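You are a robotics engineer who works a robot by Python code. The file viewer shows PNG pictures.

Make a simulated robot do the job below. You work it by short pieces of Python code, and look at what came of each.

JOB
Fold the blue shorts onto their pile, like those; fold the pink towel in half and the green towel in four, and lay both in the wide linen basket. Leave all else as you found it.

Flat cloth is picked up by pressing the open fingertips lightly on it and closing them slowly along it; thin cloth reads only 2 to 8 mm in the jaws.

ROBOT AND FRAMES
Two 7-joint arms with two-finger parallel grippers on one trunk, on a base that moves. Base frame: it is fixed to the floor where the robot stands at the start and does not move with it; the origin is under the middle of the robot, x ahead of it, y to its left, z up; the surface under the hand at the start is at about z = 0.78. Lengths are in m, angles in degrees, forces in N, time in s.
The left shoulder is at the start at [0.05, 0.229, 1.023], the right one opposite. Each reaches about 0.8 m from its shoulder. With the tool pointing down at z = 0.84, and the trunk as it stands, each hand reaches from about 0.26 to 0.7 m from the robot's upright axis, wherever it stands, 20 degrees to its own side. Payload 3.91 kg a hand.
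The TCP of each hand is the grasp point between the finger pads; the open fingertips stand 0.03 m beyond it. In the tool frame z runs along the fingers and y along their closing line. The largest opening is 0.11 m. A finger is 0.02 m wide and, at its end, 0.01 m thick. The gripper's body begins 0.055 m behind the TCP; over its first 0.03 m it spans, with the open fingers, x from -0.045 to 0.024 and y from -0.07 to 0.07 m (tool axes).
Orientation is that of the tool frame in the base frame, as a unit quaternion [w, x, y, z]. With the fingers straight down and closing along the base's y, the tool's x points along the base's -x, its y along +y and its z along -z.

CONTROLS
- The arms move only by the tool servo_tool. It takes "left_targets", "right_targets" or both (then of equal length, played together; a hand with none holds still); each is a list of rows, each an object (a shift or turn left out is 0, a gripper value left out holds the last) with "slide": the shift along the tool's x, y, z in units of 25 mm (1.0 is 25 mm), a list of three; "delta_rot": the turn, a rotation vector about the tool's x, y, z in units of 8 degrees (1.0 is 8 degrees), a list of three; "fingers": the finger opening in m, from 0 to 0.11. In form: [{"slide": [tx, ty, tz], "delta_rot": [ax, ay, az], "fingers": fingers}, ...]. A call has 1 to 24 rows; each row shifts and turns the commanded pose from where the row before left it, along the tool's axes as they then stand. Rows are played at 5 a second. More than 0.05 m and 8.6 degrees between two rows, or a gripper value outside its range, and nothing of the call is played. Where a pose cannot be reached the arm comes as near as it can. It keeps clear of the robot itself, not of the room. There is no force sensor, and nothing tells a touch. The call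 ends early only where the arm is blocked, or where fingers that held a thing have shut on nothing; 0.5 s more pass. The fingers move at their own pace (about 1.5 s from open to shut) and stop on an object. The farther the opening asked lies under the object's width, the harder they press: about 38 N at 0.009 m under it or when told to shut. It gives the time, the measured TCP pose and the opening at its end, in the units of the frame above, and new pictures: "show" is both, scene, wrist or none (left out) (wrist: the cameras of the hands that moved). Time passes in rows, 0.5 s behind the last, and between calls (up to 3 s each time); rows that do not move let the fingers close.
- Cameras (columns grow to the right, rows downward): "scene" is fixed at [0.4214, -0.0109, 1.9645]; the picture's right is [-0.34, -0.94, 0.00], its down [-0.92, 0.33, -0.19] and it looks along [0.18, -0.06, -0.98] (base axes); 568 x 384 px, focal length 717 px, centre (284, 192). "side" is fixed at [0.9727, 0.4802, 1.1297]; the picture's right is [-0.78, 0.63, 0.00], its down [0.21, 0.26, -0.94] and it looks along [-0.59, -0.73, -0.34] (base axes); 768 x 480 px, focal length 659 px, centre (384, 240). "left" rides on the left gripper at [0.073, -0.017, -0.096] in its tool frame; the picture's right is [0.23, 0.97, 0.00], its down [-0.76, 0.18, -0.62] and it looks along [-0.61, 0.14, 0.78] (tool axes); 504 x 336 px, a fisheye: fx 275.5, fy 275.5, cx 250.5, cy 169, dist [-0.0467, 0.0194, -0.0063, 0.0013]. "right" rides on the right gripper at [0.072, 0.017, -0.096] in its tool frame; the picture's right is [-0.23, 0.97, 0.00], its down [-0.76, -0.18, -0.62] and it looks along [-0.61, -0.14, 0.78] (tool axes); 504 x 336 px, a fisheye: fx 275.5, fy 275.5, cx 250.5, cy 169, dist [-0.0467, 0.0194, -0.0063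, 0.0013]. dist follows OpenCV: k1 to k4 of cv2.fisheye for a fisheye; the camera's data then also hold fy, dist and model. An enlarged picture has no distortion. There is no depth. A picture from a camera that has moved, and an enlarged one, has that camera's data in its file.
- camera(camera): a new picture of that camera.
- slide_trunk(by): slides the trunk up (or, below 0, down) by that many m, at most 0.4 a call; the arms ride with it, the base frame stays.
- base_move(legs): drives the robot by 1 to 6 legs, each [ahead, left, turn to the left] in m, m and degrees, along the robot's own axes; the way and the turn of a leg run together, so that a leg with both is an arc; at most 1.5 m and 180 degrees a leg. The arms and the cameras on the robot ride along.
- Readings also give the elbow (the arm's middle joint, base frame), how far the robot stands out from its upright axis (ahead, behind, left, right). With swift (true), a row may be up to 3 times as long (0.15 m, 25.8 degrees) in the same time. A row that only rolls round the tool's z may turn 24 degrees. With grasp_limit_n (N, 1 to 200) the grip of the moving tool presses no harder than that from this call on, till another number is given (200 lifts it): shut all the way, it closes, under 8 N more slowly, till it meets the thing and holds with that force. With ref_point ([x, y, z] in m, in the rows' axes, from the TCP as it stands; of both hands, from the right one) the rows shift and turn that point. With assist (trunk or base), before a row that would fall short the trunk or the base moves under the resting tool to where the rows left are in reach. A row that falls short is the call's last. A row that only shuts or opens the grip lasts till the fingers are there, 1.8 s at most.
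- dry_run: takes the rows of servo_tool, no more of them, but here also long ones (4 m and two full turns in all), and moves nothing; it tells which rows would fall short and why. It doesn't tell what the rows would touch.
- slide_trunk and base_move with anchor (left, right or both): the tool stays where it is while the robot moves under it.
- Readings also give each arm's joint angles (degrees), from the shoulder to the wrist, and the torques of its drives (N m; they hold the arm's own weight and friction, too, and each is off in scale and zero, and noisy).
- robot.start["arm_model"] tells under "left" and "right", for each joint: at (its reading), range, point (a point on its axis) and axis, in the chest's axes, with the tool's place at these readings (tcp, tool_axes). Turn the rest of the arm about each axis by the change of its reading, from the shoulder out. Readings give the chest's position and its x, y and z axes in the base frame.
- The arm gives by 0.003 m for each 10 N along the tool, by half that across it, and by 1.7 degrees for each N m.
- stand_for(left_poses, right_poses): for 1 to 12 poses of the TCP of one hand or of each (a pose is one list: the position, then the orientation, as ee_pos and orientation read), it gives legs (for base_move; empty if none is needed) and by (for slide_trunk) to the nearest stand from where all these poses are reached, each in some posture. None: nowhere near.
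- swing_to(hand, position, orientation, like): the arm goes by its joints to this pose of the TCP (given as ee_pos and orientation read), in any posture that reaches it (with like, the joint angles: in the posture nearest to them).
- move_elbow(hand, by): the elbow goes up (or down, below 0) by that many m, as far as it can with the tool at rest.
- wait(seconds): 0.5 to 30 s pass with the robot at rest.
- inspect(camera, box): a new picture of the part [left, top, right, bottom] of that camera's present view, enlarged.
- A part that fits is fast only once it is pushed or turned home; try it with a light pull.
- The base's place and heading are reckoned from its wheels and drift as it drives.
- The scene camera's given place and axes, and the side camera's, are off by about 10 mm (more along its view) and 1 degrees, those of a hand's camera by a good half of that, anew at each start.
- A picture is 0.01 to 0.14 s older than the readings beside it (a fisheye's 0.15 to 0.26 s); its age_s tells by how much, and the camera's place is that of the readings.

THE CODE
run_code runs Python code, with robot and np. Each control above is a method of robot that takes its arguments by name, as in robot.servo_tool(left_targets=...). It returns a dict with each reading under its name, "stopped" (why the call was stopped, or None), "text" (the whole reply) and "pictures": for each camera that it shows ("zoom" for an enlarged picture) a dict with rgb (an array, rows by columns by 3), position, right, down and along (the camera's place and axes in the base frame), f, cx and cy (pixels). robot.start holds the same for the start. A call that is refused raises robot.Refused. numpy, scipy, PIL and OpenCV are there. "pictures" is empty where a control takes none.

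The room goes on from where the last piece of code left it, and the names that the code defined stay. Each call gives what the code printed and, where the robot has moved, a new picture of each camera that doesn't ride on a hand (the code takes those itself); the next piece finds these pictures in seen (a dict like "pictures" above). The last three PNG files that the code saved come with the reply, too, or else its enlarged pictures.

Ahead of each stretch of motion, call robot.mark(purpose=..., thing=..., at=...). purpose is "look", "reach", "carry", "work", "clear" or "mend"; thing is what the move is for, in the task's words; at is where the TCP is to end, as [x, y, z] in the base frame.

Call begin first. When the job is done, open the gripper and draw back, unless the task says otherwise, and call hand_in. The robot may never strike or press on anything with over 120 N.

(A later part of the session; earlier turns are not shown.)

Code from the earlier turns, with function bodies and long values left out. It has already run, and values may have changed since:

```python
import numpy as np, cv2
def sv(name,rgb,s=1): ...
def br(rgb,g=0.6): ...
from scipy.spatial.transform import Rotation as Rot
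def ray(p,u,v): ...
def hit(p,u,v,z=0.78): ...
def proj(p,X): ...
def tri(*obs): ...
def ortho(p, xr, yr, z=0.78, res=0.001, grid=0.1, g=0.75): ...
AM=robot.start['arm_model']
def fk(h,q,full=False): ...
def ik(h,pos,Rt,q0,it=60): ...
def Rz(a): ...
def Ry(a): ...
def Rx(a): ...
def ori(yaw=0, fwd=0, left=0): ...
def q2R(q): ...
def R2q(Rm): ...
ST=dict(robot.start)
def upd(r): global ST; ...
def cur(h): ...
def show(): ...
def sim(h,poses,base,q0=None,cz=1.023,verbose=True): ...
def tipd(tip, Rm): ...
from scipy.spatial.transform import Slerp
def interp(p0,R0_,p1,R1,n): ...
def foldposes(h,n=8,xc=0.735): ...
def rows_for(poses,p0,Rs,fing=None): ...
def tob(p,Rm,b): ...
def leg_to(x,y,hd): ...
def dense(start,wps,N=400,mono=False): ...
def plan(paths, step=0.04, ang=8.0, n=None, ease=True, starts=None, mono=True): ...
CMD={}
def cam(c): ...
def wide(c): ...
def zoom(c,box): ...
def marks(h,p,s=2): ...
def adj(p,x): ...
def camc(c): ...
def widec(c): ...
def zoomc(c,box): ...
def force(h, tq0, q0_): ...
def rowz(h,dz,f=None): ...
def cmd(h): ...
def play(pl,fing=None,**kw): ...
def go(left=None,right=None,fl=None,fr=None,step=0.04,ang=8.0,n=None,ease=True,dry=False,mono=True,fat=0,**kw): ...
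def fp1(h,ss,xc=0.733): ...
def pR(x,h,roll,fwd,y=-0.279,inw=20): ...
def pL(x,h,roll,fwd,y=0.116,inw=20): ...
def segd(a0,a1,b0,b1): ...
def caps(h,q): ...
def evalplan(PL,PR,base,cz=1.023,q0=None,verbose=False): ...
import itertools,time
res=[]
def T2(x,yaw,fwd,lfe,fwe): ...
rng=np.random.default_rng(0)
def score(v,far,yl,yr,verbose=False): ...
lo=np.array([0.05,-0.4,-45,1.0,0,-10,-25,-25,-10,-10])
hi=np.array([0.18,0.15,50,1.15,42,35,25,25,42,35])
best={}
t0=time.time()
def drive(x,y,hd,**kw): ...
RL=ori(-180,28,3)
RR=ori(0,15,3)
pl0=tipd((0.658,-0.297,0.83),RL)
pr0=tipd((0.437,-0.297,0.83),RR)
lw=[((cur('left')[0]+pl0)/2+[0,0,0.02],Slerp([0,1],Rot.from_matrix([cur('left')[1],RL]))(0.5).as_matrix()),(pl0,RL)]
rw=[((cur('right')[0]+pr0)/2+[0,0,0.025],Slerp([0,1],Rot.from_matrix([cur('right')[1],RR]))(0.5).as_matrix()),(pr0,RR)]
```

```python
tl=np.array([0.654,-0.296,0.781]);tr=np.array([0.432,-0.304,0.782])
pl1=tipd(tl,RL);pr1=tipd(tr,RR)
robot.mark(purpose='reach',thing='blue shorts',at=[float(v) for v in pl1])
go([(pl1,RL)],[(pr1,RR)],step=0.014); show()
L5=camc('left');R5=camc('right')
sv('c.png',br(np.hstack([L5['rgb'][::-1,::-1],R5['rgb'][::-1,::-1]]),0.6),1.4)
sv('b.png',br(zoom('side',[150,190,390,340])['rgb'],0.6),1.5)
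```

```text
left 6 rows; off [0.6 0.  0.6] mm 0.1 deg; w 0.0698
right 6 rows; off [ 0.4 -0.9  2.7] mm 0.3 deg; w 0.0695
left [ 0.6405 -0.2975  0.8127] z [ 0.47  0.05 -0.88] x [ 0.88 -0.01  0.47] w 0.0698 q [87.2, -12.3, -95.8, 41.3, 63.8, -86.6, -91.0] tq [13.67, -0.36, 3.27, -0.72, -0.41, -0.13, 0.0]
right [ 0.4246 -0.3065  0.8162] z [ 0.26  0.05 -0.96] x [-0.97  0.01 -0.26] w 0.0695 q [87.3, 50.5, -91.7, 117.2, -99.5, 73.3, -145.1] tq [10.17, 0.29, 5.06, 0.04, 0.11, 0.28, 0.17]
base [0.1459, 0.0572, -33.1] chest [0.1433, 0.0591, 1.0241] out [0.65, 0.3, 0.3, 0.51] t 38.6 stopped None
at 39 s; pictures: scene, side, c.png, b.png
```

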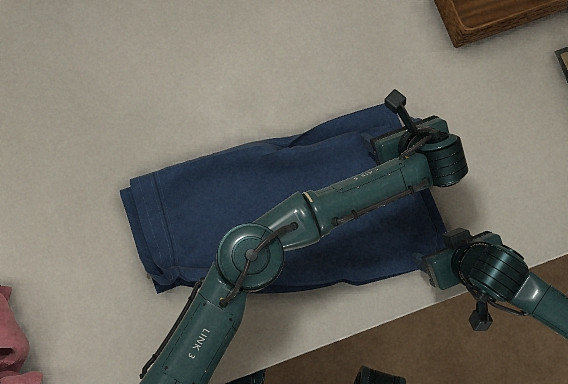

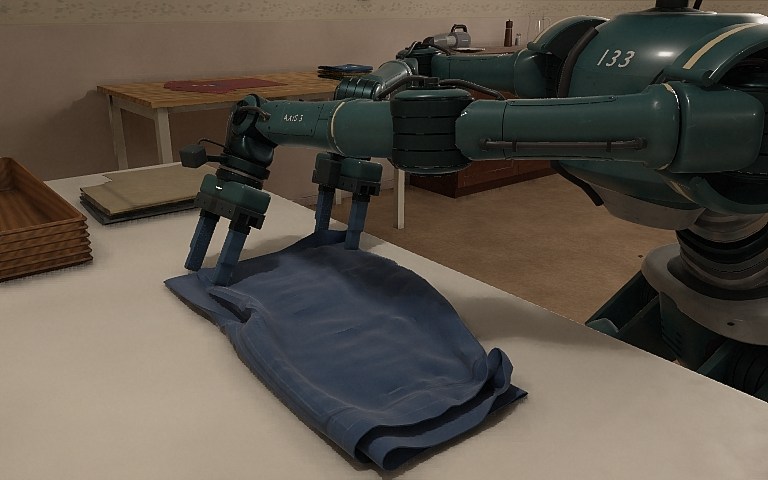

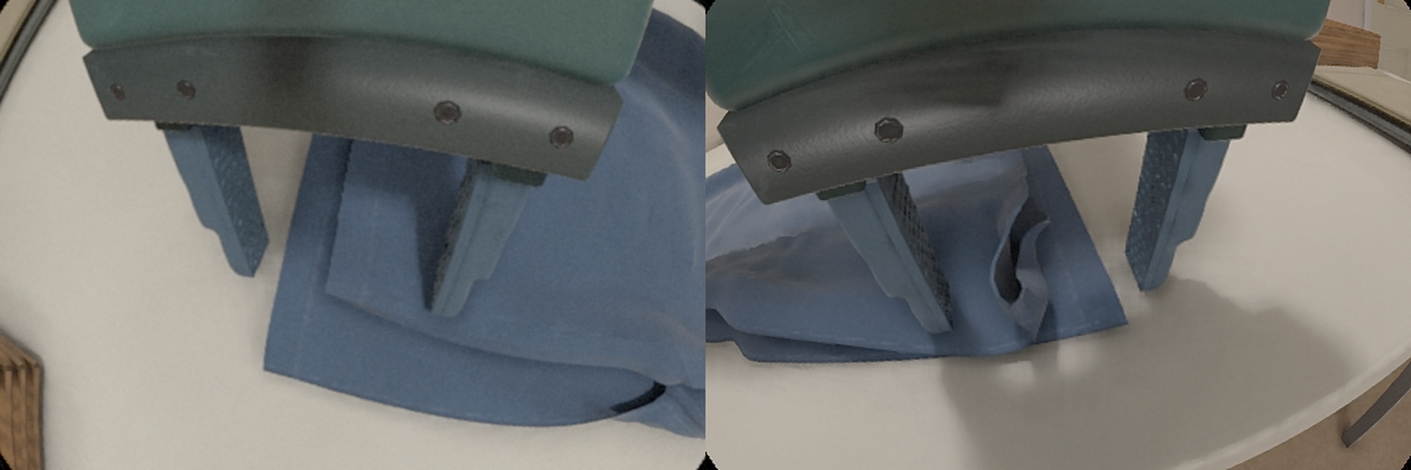

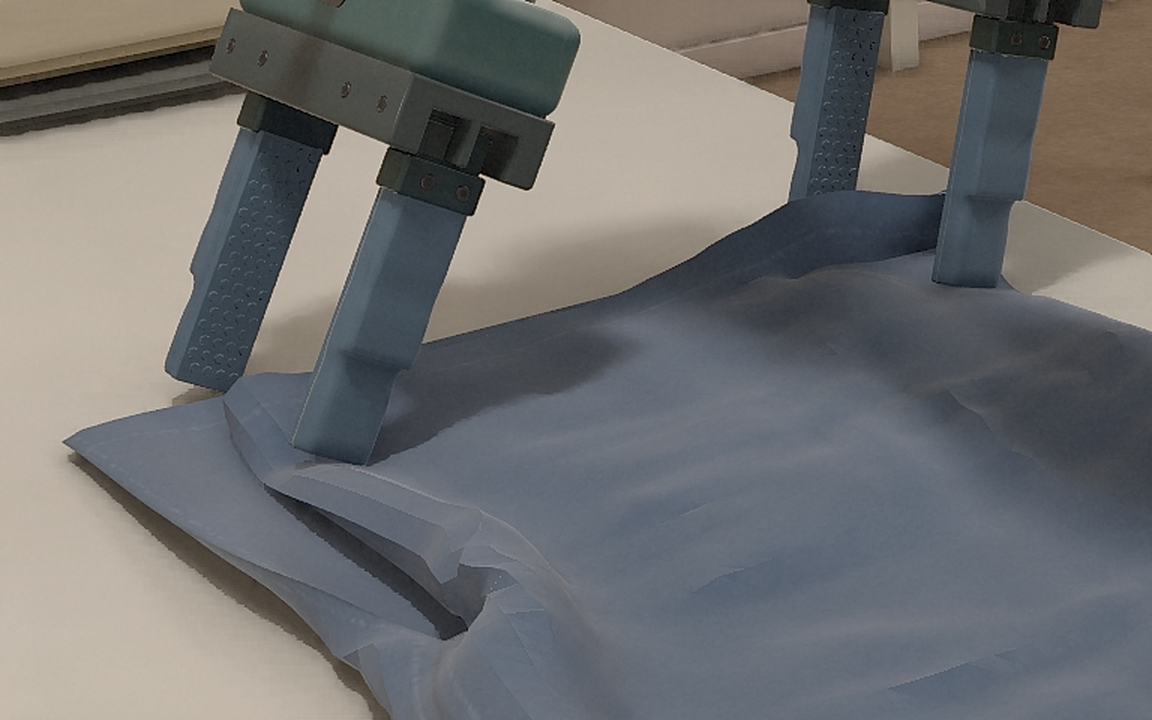

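```python
def close_rows(tip,inward,w0,Rfun,dz,wend=0.008,dw=0.007,keep=1.0):
    ws=list(np.arange(w0-dw/2,wend,-dw))+[0.0,0.0,0.0]; poses=[]
    for i,w in enumerate(ws):
        we=max(w,wend); s=(w0-we)/(w0-wend); Rm=Rfun(s)
        poses.append((tipd(np.array(tip)+np.array(list(inward)+[0])*keep*(w0-we)/2+[0,0,dz],Rm),Rm))
    return poses,ws
a,wa=close_rows(tl,(0,1),0.07,lambda s:ori(-180,28,3+5*s),-0.0045)
b,wb=close_rows(tr,(0,1),0.07,lambda s:ori(0,15,3+5*s),-0.0015)
play({'left':a,'right':b},{'left':wa,'right':wb}); show()
L5=camc('left');R5=camc('right')
sv('c.png',br(np.hstack([L5['rgb'][::-1,::-1],R5['rgb'][::-1,::-1]]),0.6),1.4)
sv('b.png',br(zoom('side',[150,190,390,340])['rgb'],0.6),1.5)
```

```text
left 12 rows; off [-1.2 -2.4  4.3] mm 0.4 deg; w 0.007
right 12 rows; off [ 0.3 -2.1  4.2] mm 0.7 deg; w 0.0067
left [ 0.6388 -0.2714  0.8117] z [ 0.47  0.13 -0.87] x [ 0.88 -0.03  0.47] w 0.007 q [87.4, -8.8, -96.4, 47.7, 63.9, -91.8, -89.3] tq [9.59, 1.0, 2.57, -0.87, 0.08, -0.49, 0.09]
right [ 0.4246 -0.2792  0.816 ] z [ 0.27  0.13 -0.95] x [-0.96  0.02 -0.27] w 0.0067 q [85.7, 49.5, -90.4, 118.5, -97.2, 71.0, -143.2] tq [8.73, -0.42, 4.59, 0.64, 0.43, 0.09, 0.08]
base [0.1459, 0.0572, -33.1] chest [0.1427, 0.0592, 1.024] out [0.62, 0.3, 0.3, 0.51] t 41.1 stopped None
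at 41 s; pictures: scene, side, c.png, b.png
```

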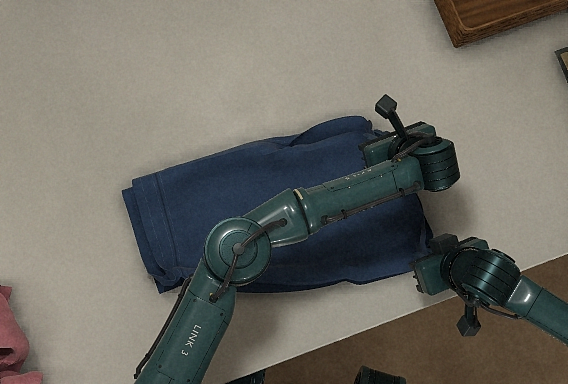

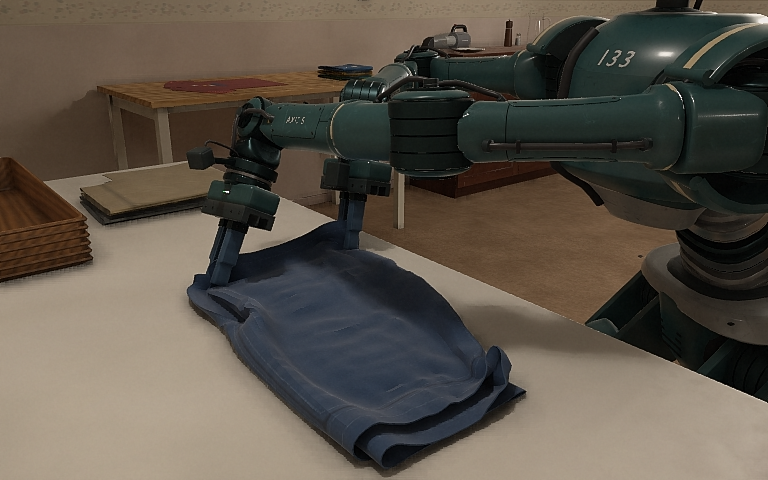

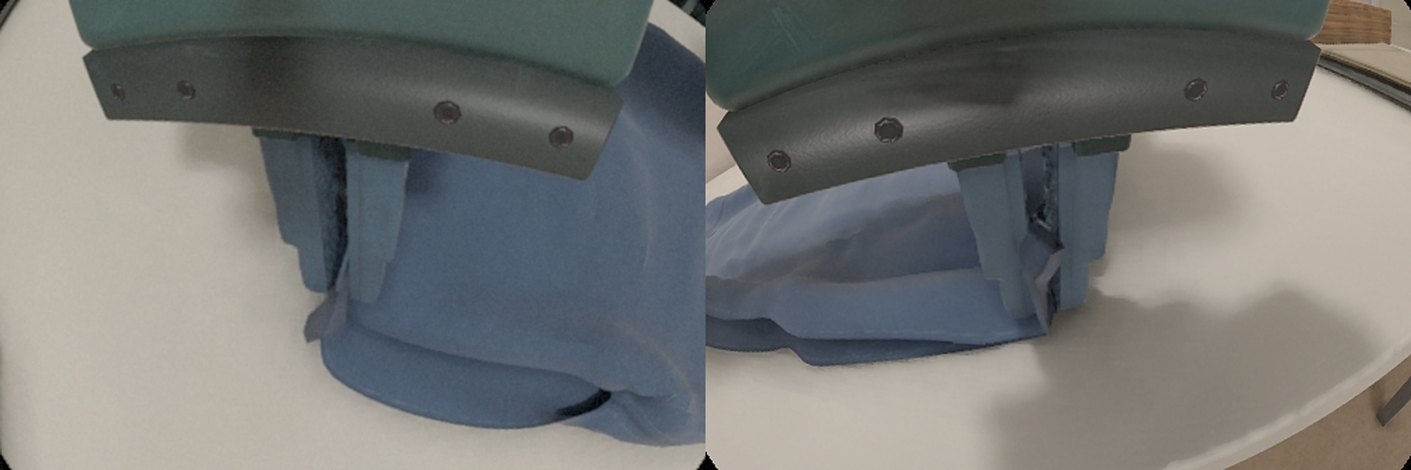

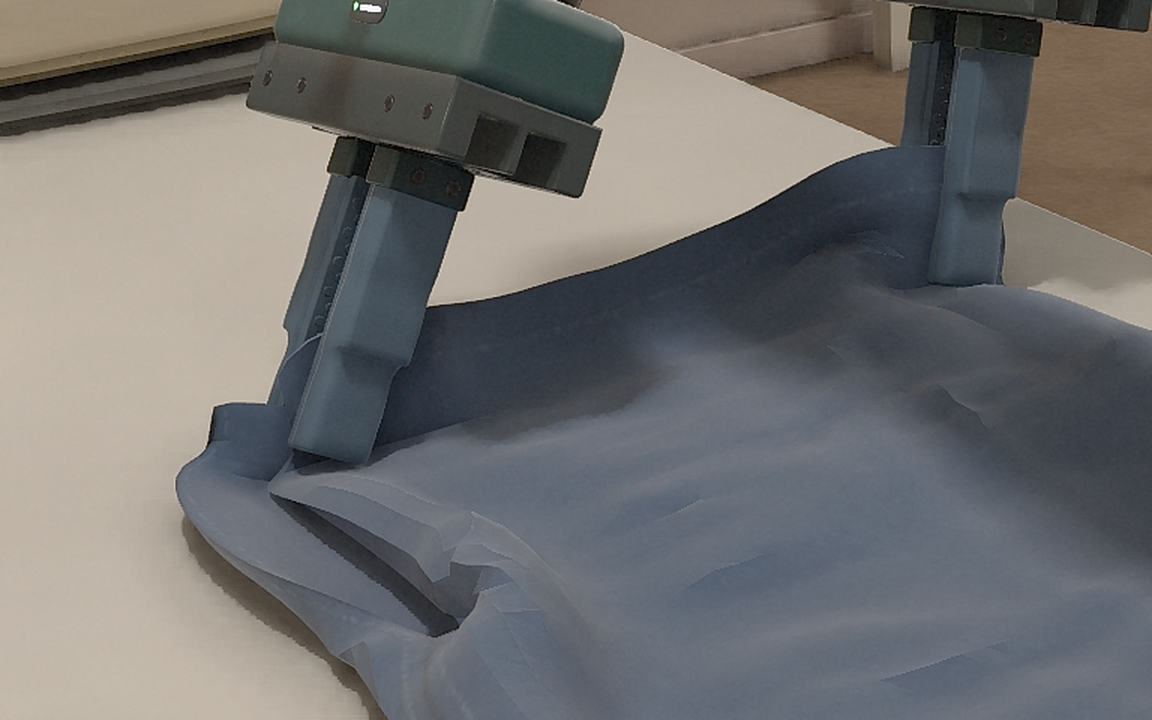

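```python
def PP(tip,yaw,fwd=0,left=0):
    Rm=ori(yaw,fwd,left); return (tipd(tip,Rm),Rm)
lw=[PP((0.654,-0.19,0.783+0.08),-180,25,4),PP((0.654,-0.105,0.783+0.152),-180,20,-5),PP((0.654,-0.03,0.783+0.088),-180,15,-18),PP((0.654,0.043,0.783+0.026),-180,10,-30)]
rw=[PP((0.432,-0.195,0.783+0.083),0,12,6),PP((0.432,-0.105,0.783+0.158),0,8,3),PP((0.432,-0.028,0.783+0.091),0,3,-2),PP((0.432,0.048,0.783+0.024),0,-3,-6)]
b_=ST['robot x, y, heading']; print(evalplan(lw,rw,b_,verbose=True))
if go(lw,rw,dry=True):
    robot.mark(purpose='work',thing='blue shorts',at=[float(v) for v in lw[-1][0]])
    go(lw,rw,step=0.026); show()
    zs=zoom('scene',[100,90,400,330]); sv('a.png',ortho(zs,(0.36,0.85),(-0.25,0.25),z=0.79,res=0.0006,grid=0.05,g=0.6))
    L5=widec('left');R5=widec('right')
    sv('c.png',br(np.hstack([L5['rgb'][::-1,::-1],R5['rgb'][::-1,::-1]]),0.6),1.4)
    sv('b.png',br(zoom('side',[200,200,560,480])['rgb'],0.6),1.5)
```

```text
left [ 0.641 -0.192  0.894] [102.  12. -99.  79.  78. -94. -81.] 0.0 0.0
right [ 0.426 -0.198  0.897] [ 100.   36.  -88.  121.  -85.   80. -127.] 0.0 0.0
left [ 0.644 -0.102  0.966] [110.  33. -93. 100.  87. -93. -82.] 0.0 0.0
right [ 0.428 -0.107  0.972] [ 112.   18.  -84.  113.  -72.   87. -116.] 0.0 0.0
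left [ 0.646 -0.021  0.901] [100.  58. -92. 119.  82. -77. -84.] 0.0 0.0
right [ 0.43  -0.027  0.904] [ 111.   -1.  -92.  108.  -74.   83. -106.] 0.0 0.0
left [0.649 0.058 0.836] [  87.   81.  -92.  126.   83.  -55. -101.] 0.0 0.0
right [0.434 0.051 0.837] [ 105.  -20.  -98.   94.  -75.   83. -103.] 0.0 0.0
(np.float64(0.0), np.float64(0.058), np.float64(0.044), 3)
13 rows: every row is in reach
left 19 rows; off [ 0.7 -0.3 -0. ] mm 0.1 deg; w 0.0065
right 19 rows; off [ 0.7 -0.7  0.5] mm 0.2 deg; w 0.0067
left [0.6497 0.0576 0.8362] z [ 0.16 -0.5  -0.85] x [0.99 0.04 0.17] w 0.0065 q [74.8, 80.6, -79.2, 125.0, 82.1, -56.4, -101.8] tq [6.97, 1.41, 5.1, -0.47, -0.21, 0.67, 0.04]
right [0.4343 0.0504 0.8378] z [-0.05 -0.1  -0.99] x [-1.    0.    0.05] w 0.0067 q [99.4, -18.6, -95.4, 93.5, -80.0, 87.4, -102.2] tq [10.38, 0.88, 7.66, -0.59, 0.33, 0.05, 0.1]
base [0.1459, 0.0572, -33.1] chest [0.1437, 0.0587, 1.0249] out [0.45, 0.3, 0.6, 0.3] t 45.3 stopped None
at 46 s; pictures: scene, side, a.png, c.png, b.png
```

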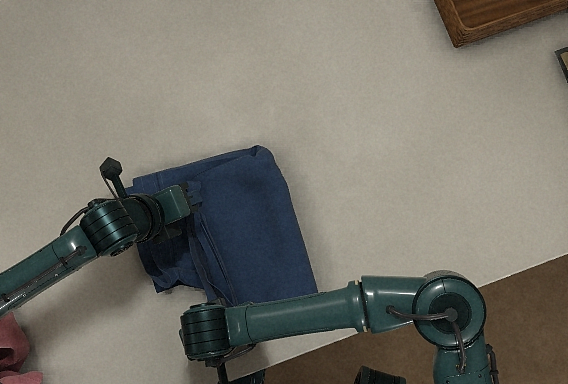

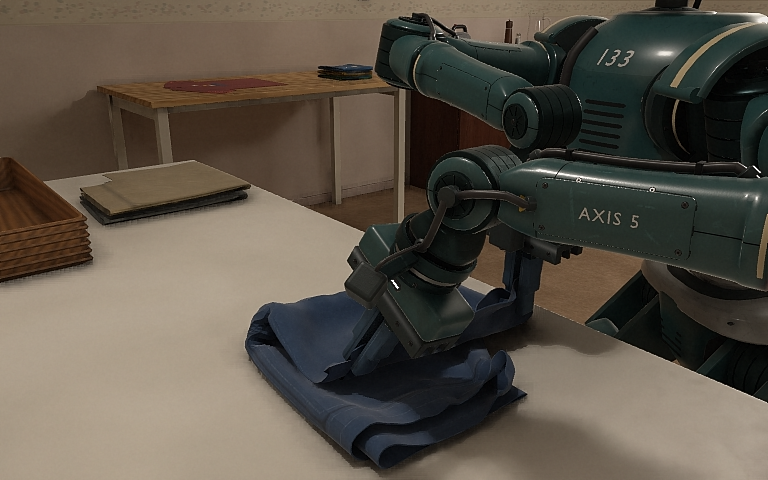

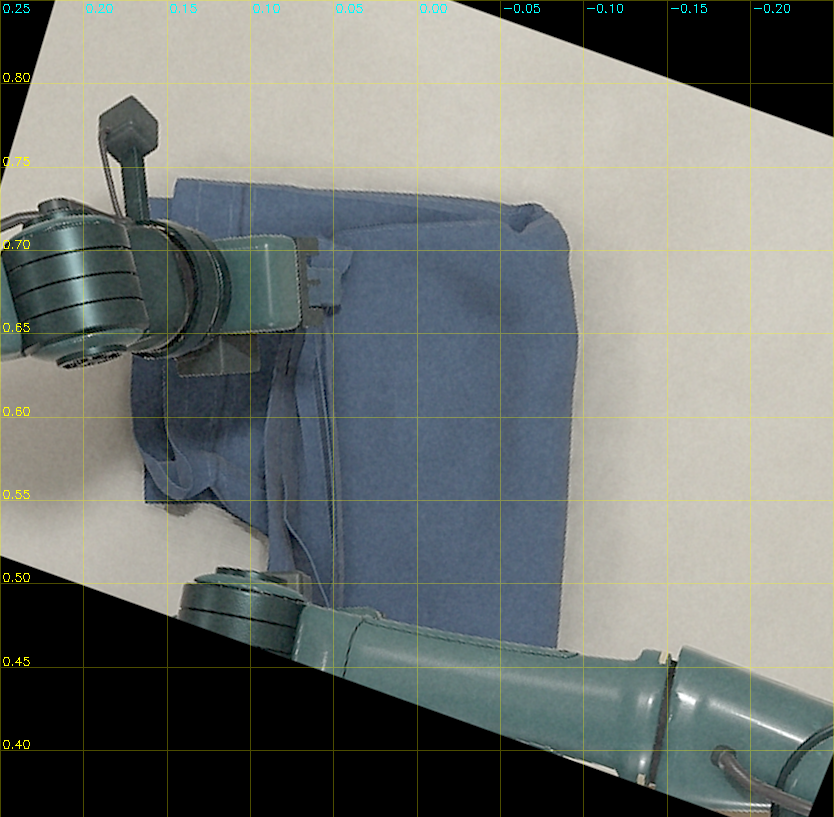

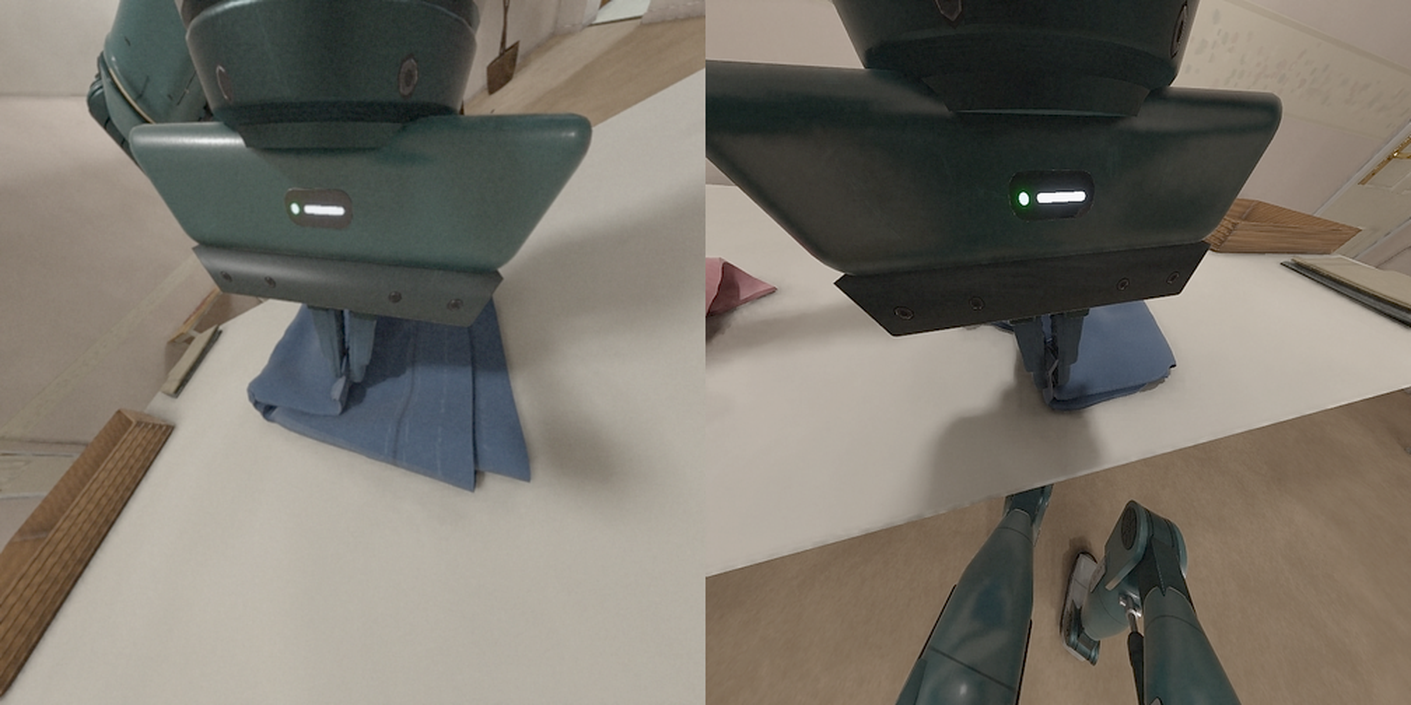

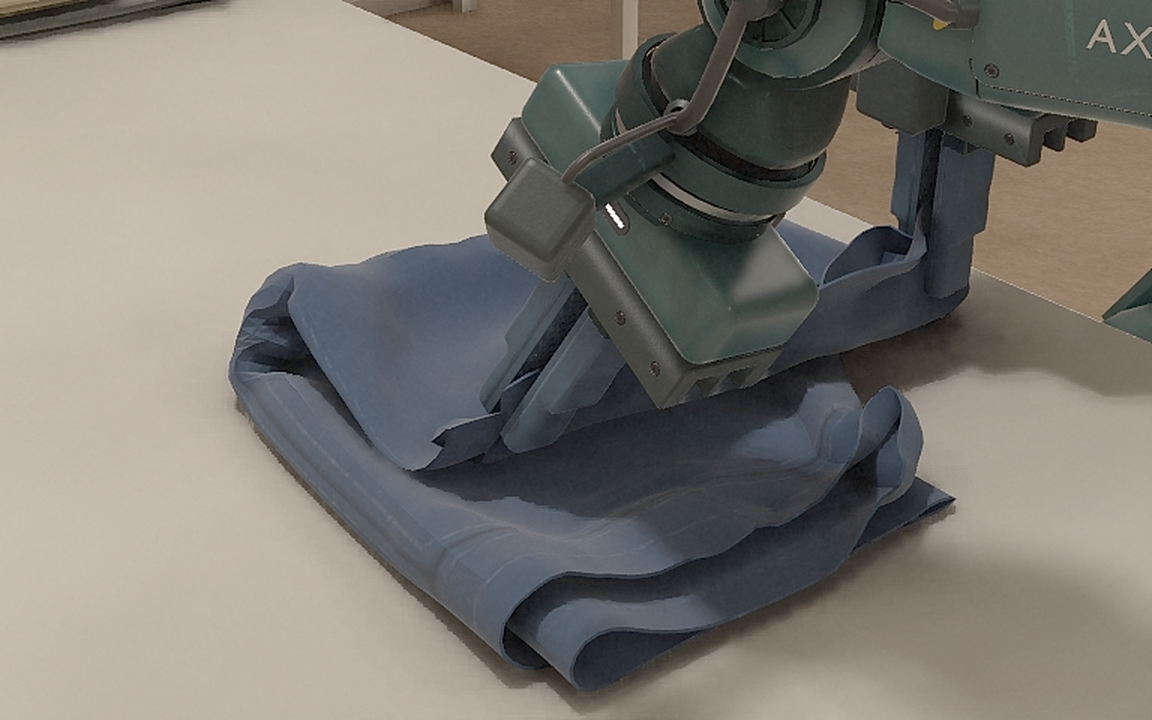

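```python
lw=[PP((0.654,0.072,0.783+0.04),-180,10,-20)]
rw=[PP((0.432,0.078,0.783+0.024),0,-3,5)]
if go(lw,rw,dry=True,n=5):
    robot.mark(purpose='clear',thing='blue shorts',at=[float(v) for v in lw[-1][0]])
    go(lw,rw,n=5,ease=False,fl=lambda s:0.016+0.044*s,fr=lambda s:0.016+0.044*s); show()
    L5=camc('left');R5=camc('right')
    sv('c.png',br(np.hstack([L5['rgb'][::-1,::-1],R5['rgb'][::-1,::-1]]),0.6),1.4)
    sv('b.png',br(zoom('side',[200,200,560,480])['rgb'],0.6),1.5)
```

```text
5 rows: every row is in reach
left 5 rows; off [ 0.2 -0.2  0.3] mm 0.2 deg; w 0.0602
right 5 rows; off [ 0.9 -1.4  0.9] mm 0.2 deg; w 0.0597
left [0.6491 0.082  0.8527] z [ 0.17 -0.34 -0.93] x [0.98 0.03 0.17] w 0.0602 q [78.9, 79.6, -77.1, 125.2, 83.4, -71.4, -100.7] tq [7.08, 0.53, 4.93, 0.02, -0.16, 0.27, 0.1]
right [0.4345 0.074  0.8383] z [-0.06  0.09 -0.99] x [-1.   -0.    0.06] w 0.0597 q [95.3, -16.2, -93.0, 94.9, -80.9, 80.9, -102.9] tq [11.47, -0.15, 7.92, -0.68, 0.1, -0.07, 0.09]
base [0.1459, 0.0572, -33.1] chest [0.1436, 0.0586, 1.0249] out [0.45, 0.3, 0.59, 0.3] t 47.0 stopped None
at 47 s; pictures: scene, side, c.png, b.png
```

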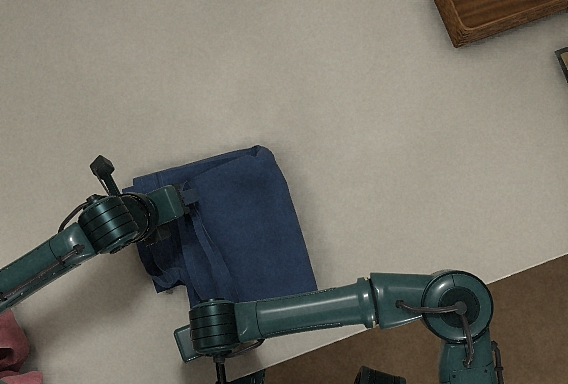

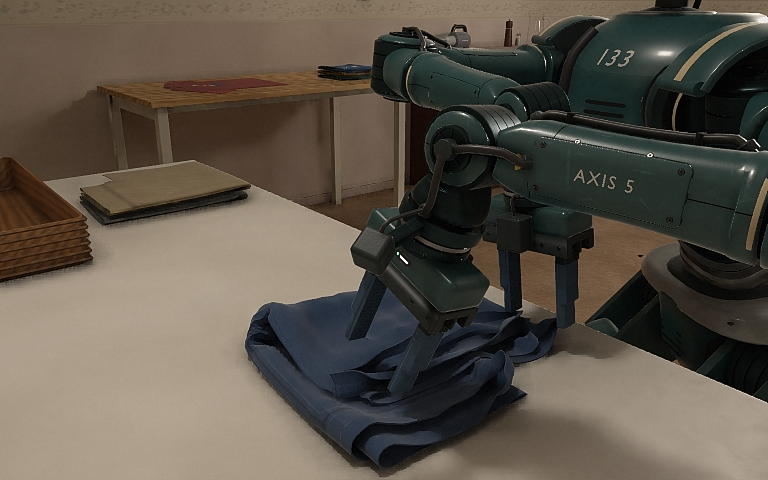

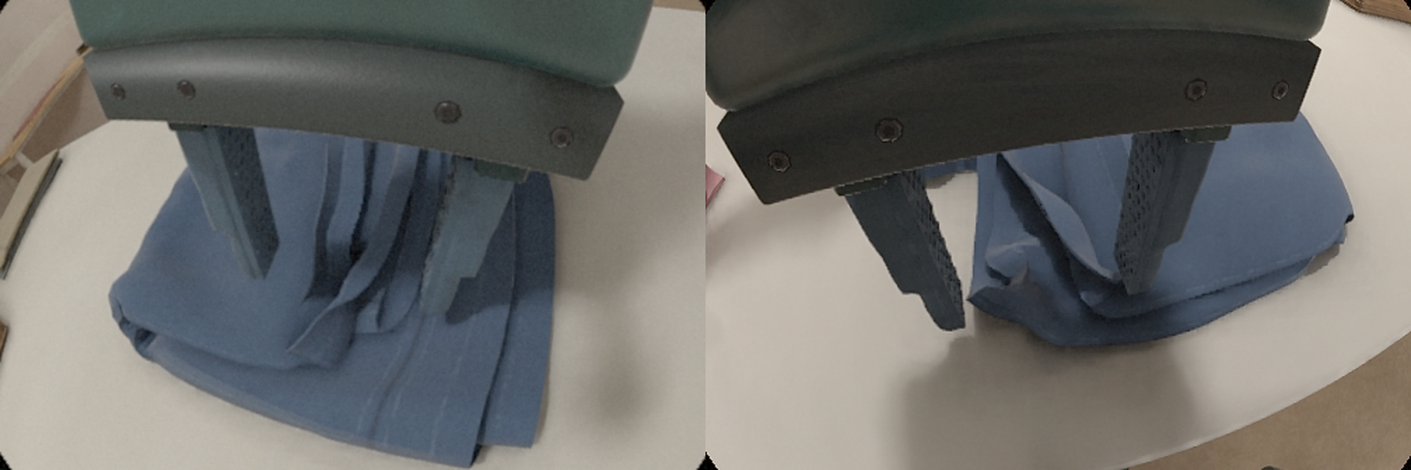

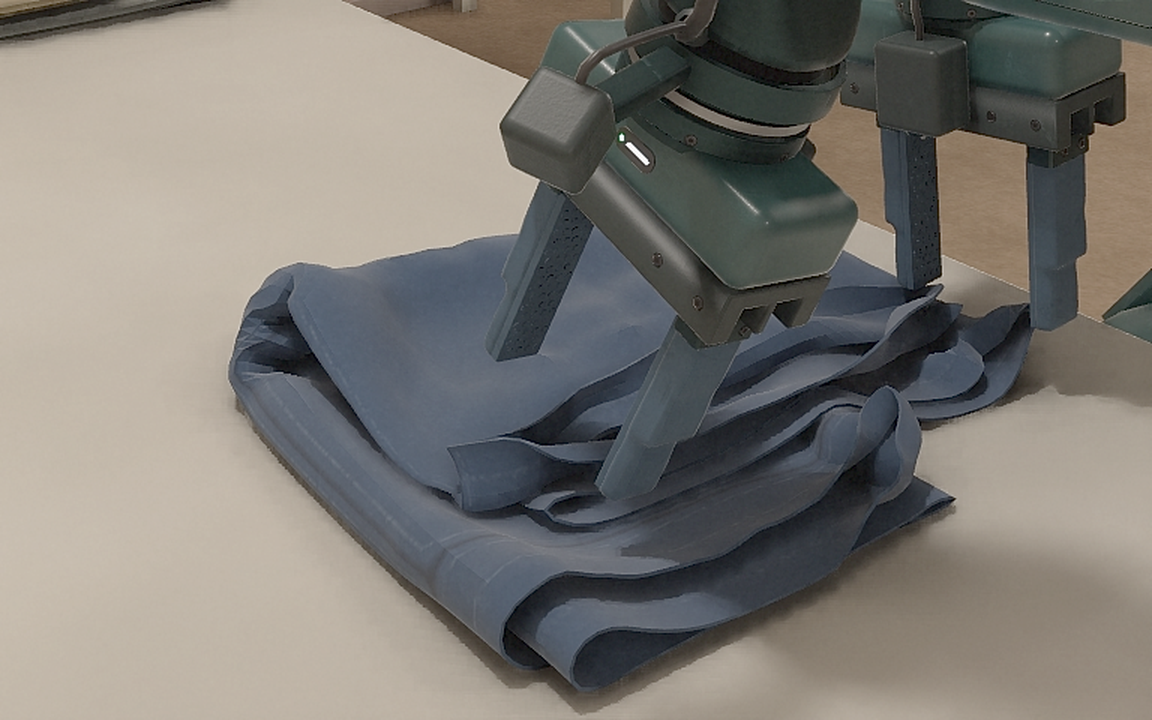

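```python
b_=ST['robot x, y, heading']
def bund(c,ang,tau,half=0.105,fw=0):
    # both hands on the fold; ang: turn of the bundle about the vertical; tau: tilt toward the hem face
    out=[]
    for sg in(1,-1):
        Rm=Rz(ang)@ori(-180,fw,tau); tip=np.array(c)+Rz(ang)@np.array([sg*half,0,0]); out.append((tipd(tip,Rm),Rm))
    return out
seq=[bund((0.56,-0.075,0.79),0,12,fw=8),bund((0.56,-0.052,0.79),0,35,fw=8),bund((0.56,-0.03,0.93),0,5,fw=8),bund((0.56,-0.06,1.05),15,-15,fw=5),bund((0.56,-0.2,1.08),57,-35)]
print(evalplan([s[0] for s in seq],[s[1] for s in seq],b_,q0={'left':ST['left_joint angles'],'right':[95,20,-90,110,-80,80,60]},verbose=True))
seq2=[bund((0.52,-0.73,1.08),90,-35),bund((0.68,-0.73,1.05),90,-40),bund((0.58,-0.73,0.95),90,-48),bund((0.455,-0.73,0.835),90,-55),bund((0.38,-0.73,0.88),90,-55)]
for bx in(0.0,0.03): print(evalplan([s[0] for s in seq2],[s[1] for s in seq2],(bx,-0.73,0),q0={'left':[100,30,-90,80,90,-80,-30],'right':[95,20,-90,110,-80,80,-20]},verbose=True))
```

```text
left [ 0.661 -0.081  0.82 ] [ 93.  29. -98.  87.  85. -96. -89.] 0.0 0.0
right [ 0.451 -0.081  0.82 ] [ 92.  16. -95. 114. -93.  71.  66.] 0.0 0.0
left [ 0.661 -0.069  0.816] [  96.   15. -110.   72.   92. -109.  -93.] 0.0 0.0
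right [ 0.451 -0.069  0.816] [ 80.  25. -89. 114. -85.  57.  51.] 0.0 0.0
left [ 0.661 -0.033  0.961] [ 113.   40.  -98.   96.  100. -100.  -92.] 0.0 0.0
right [ 0.451 -0.033  0.961] [111.   5. -84. 106. -74.  83.  70.] 0.0 0.0
left [ 0.657 -0.026  1.08 ] [122.  46. -90.  94. 107. -97. -81.] 0.0 0.0
right [ 0.454 -0.08   1.08 ] [131.   3. -85.  92. -64. 101.  43.] 0.0 0.0
left [ 0.603 -0.103  1.105] [129.  35. -92. 104.  93. -89. -21.] 0.0 0.0
right [ 0.488 -0.279  1.105] [126.  31. -89. 102. -88.  92. -19.] 0.0 0.0
(np.float64(0.0), np.float64(0.048), np.float64(0.124), 6)
left [ 0.503 -0.625  1.105] [124.  31. -89.  97.  89. -90. -24.] 0.0 0.0
right [ 0.503 -0.835  1.105] [126.  31. -91.  97. -90.  89. -24.] 0.0 0.0
left [ 0.661 -0.625  1.073] [113.  18. -92.  63.  78. -76. -43.] 0.0 0.0
right [ 0.661 -0.835  1.073] [115.  18. -95.  63. -99.  75. -43.] 0.0 0.0
left [ 0.558 -0.625  0.97 ] [108.  34. -98. 107.  58. -75. -10.] 0.0 0.0
right [ 0.558 -0.835  0.97 ] [ 112.   33. -102.  107. -120.   73.   -9.] 0.0 0.0
left [ 0.43  -0.625  0.852] [  95.   35. -109.  136.   27.  -91.   18.] 0.0 0.0
right [ 0.43  -0.835  0.852] [ 101.   33. -115.  136. -151.   88.   23.] 0.0 0.0
left [ 0.355 -0.625  0.897] [ 101.   32. -104.  142.   39. -105.   27.] 0.046 8.8
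right [ 0.355 -0.835  0.897] [ 110.   30. -111.  142. -138.   99.   33.] 0.048 8.9
(np.float64(0.066), np.float64(0.051), np.float64(0.075), 2)
left [ 0.503 -0.625  1.105] [126.  33. -89. 103.  91. -92. -20.] 0.0 0.0
right [ 0.503 -0.835  1.105] [128.  33. -91. 103. -88.  90. -20.] 0.0 0.0
left [ 0.661 -0.625  1.073] [115.  22. -93.  73.  79. -78. -37.] 0.0 0.0
right [ 0.661 -0.835  1.073] [117.  22. -96.  73. -99.  76. -37.] 0.0 0.0
left [ 0.558 -0.625  0.97 ] [110.  35. -98. 114.  58. -78.  -6.] 0.0 0.0
right [ 0.558 -0.835  0.97 ] [ 113.   35. -102.  114. -120.   75.   -5.] 0.0 0.0
left [ 0.43  -0.625  0.852] [  96.   33. -112.  141.   27.  -96.   23.] 0.0 0.0
right [ 0.43  -0.835  0.852] [ 102.   31. -117.  142. -151.   93.   28.] 0.0 0.0
left [ 0.355 -0.625  0.897] [ 103.   28. -105.  142.   43. -109.   35.] 0.068 13.9
right [ 0.355 -0.835  0.897] [ 112.   26. -111.  142. -134.  104.   40.] 0.072 13.9
(np.float64(0.1), np.float64(0.043), np.float64(0.065), 2)
at 47 s; pictures: none, as the robot has not moved
```

```python
g=bund((0.56,-0.08,0.865),0,12,fw=8)
lw=[PP((0.657,0.055,0.875),-180,10,-10),PP((0.662,-0.02,0.885),-180,9,2),g[0]]
rw=[PP((0.435,0.04,0.875),-45,0,5),PP((0.445,-0.03,0.885),-115,4,8),g[1]]
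if go(lw,rw,dry=True):
    robot.mark(purpose='reach',thing='blue shorts',at=[float(v) for v in g[0][0]])
    go(lw,rw,fl=0.07,fr=0.07,ang=8.4); show()
    L5=widec('left');R5=widec('right')
    sv('a.png',np.hstack([ortho(L5,(0.38,0.76),(-0.2,0.2),z=0.795,res=0.0006,grid=0.05,g=0.6),ortho(R5,(0.38,0.76),(-0.2,0.2),z=0.795,res=0.0006,grid=0.05,g=0.6)]))
    sv('b.png',br(zoom('side',[200,200,560,480])['rgb'],0.6),1.5)
    L6=camc('left');R6=camc('right')
    sv('c.png',br(np.hstack([L6['rgb'][::-1,::-1],R6['rgb'][::-1,::-1]]),0.6),1.4)
```

```text
25 rows: every row is in reach
left 24 rows; off [ 0.2 -0.8  0.5] mm 0.2 deg; w 0.0703
right 24 rows; off [ 1.3 -1.4  0.5] mm 0.1 deg; w 0.0698
left [ 0.6611 -0.087   0.8959] z [ 0.14  0.2  -0.97] x [ 0.99 -0.01  0.14] w 0.0703 q [98.9, 27.2, -92.8, 84.1, 89.5, -103.7, -91.5] tq [13.14, 0.14, 5.07, -0.55, -0.12, -0.3, 0.07]
right [ 0.4522 -0.0876  0.8959] z [ 0.14  0.21 -0.97] x [ 0.99 -0.01  0.14] w 0.0698 q [113.0, 16.3, -101.6, 112.8, -71.9, 62.9, 59.5] tq [12.19, 0.28, 7.23, -2.74, 0.07, -0.17, 0.0]
base [0.1459, 0.0572, -33.1] chest [0.1436, 0.0586, 1.0235] out [0.59, 0.3, 0.41, 0.35] t 53.1 stopped None
at 53 s; pictures: scene, side, a.png, b.png, c.png
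```

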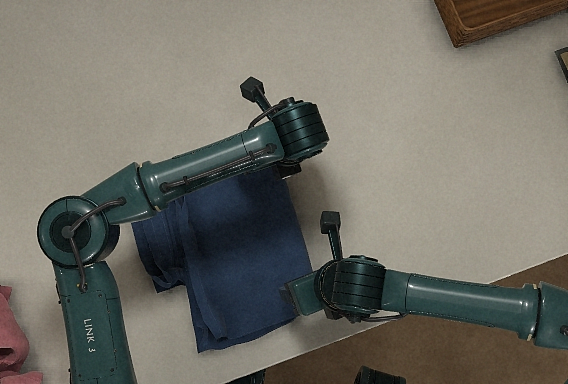

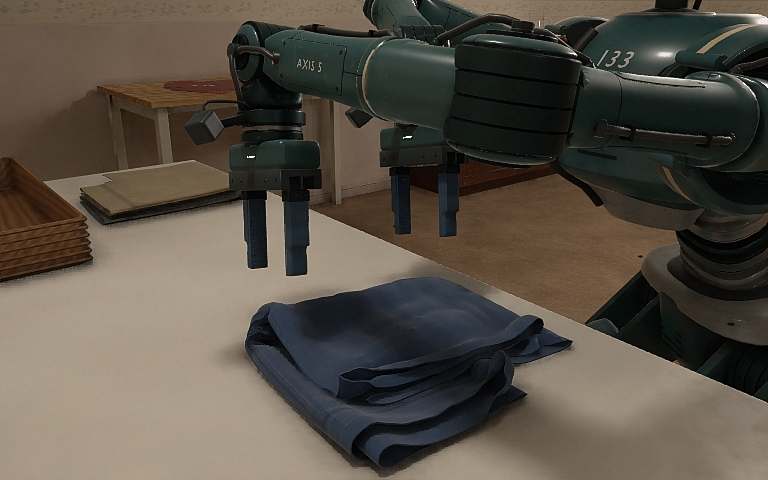

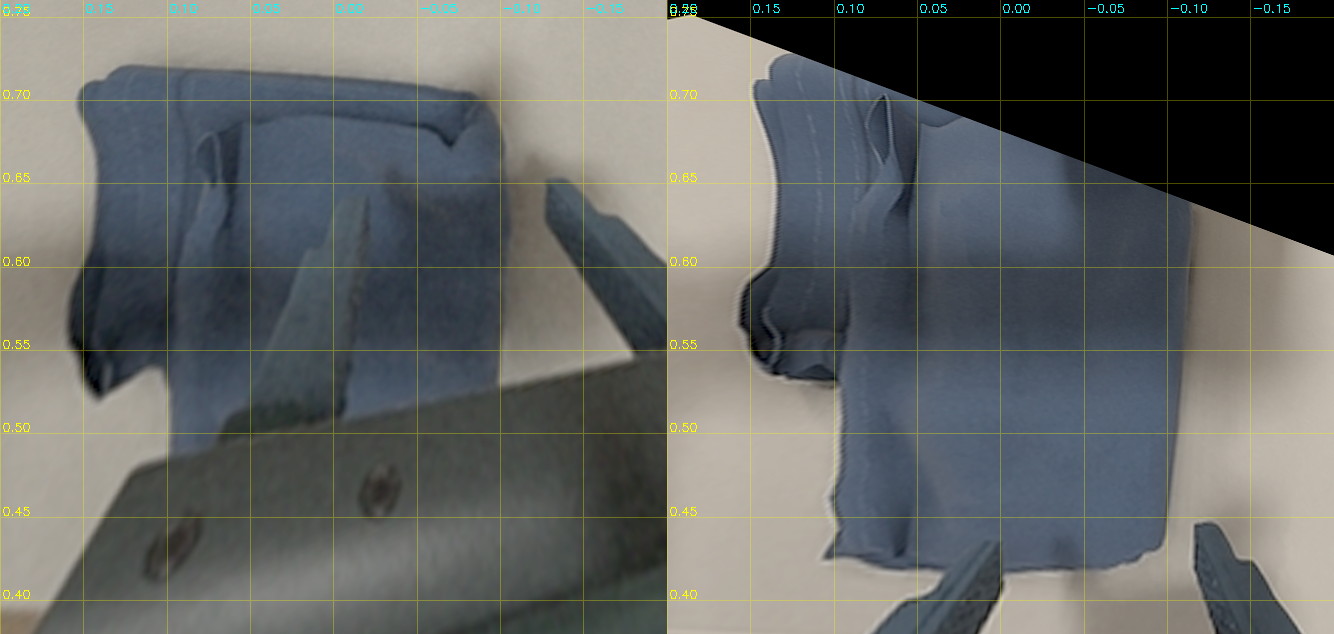

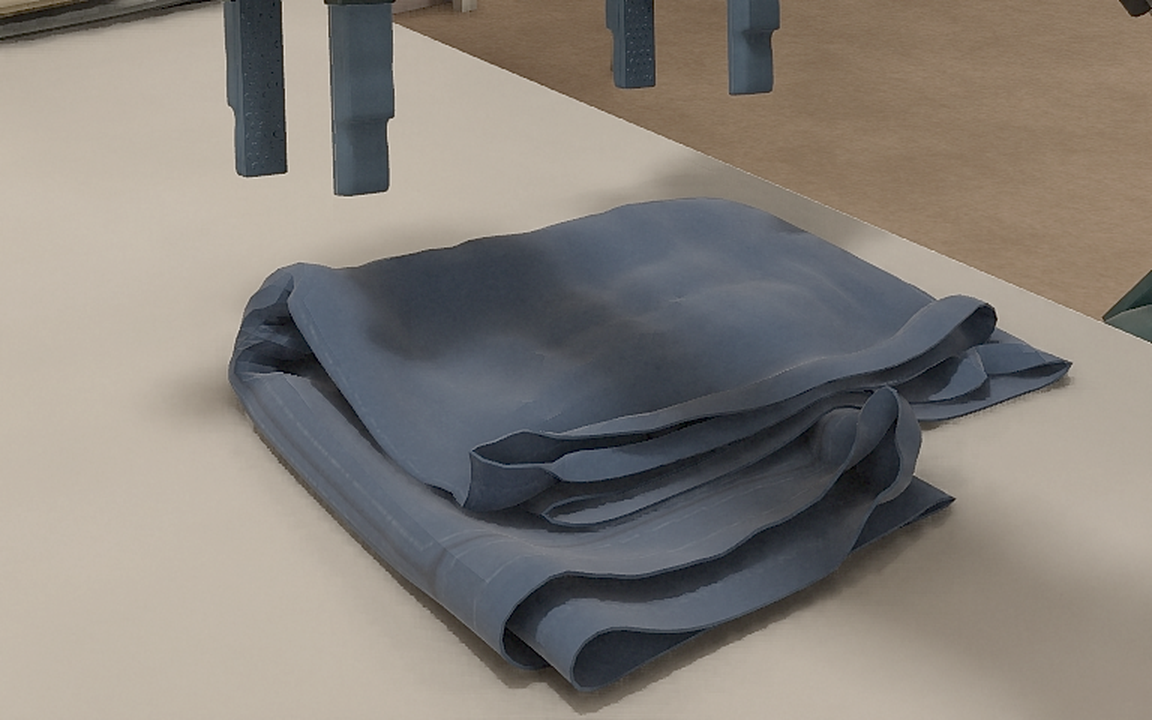

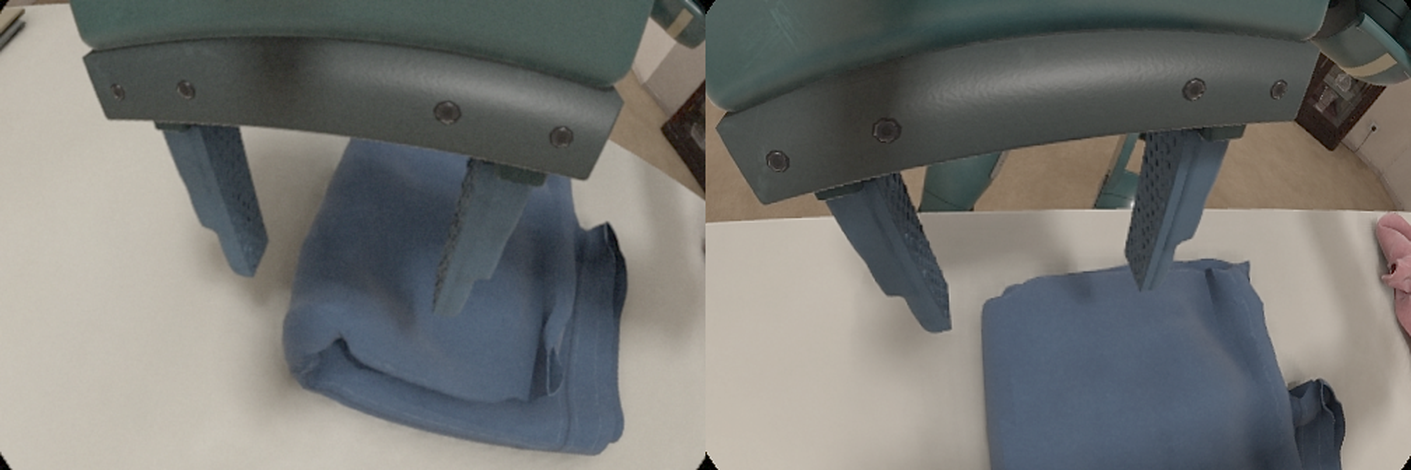

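```python
def scoop(x,yin,w,zt,th,fw,yaw=-180,cap=32):
    ph=min(cap,np.degrees(np.arcsin(min(1,th/(w+0.007))))); s=np.sin(np.radians(ph));c=np.cos(np.radians(ph))
    return PP((x,yin-w/2*c,zt+(w/2+0.007)*s),yaw,fw,ph)
a=scoop(0.655,-0.044,0.07,0.7765,0.013,5);b=scoop(0.467,-0.041,0.07,0.7795,0.013,10)
robot.mark(purpose='reach',thing='blue shorts',at=[float(v) for v in a[0]])
go([a],[b],step=0.016); show()
L6=camc('left');R6=camc('right')
sv('c.png',br(np.hstack([L6['rgb'][::-1,::-1],R6['rgb'][::-1,::-1]]),0.6),1.4)
sv('b.png',br(zoom('side',[200,200,560,480])['rgb'],0.6),1.5)
```

```text
left 7 rows; off [ 0.6 -0.3  2.6] mm 0.3 deg; w 0.07
right 7 rows; off [ 0.9 -1.6  3.8] mm 0.3 deg; w 0.0695
left [ 0.653  -0.0839  0.8165] z [ 0.09  0.17 -0.98] x [ 1.   -0.01  0.09] w 0.07 q [90.7, 29.3, -95.1, 86.7, 85.7, -94.9, -89.8] tq [10.49, -0.25, 4.09, 0.4, 0.14, 0.05, 0.08]
right [ 0.4627 -0.0821  0.8212] z [ 0.17  0.17 -0.97] x [ 0.99 -0.02  0.17] w 0.0695 q [107.1, 11.0, -109.7, 112.1, -84.9, 56.1, 65.9] tq [10.87, -0.42, 4.98, -2.23, -0.24, -0.22, 0.09]
base [0.1459, 0.0572, -33.1] chest [0.143, 0.0591, 1.0252] out [0.58, 0.3, 0.42, 0.33] t 55.0 stopped None
at 55 s; pictures: scene, side, c.png, b.png
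```

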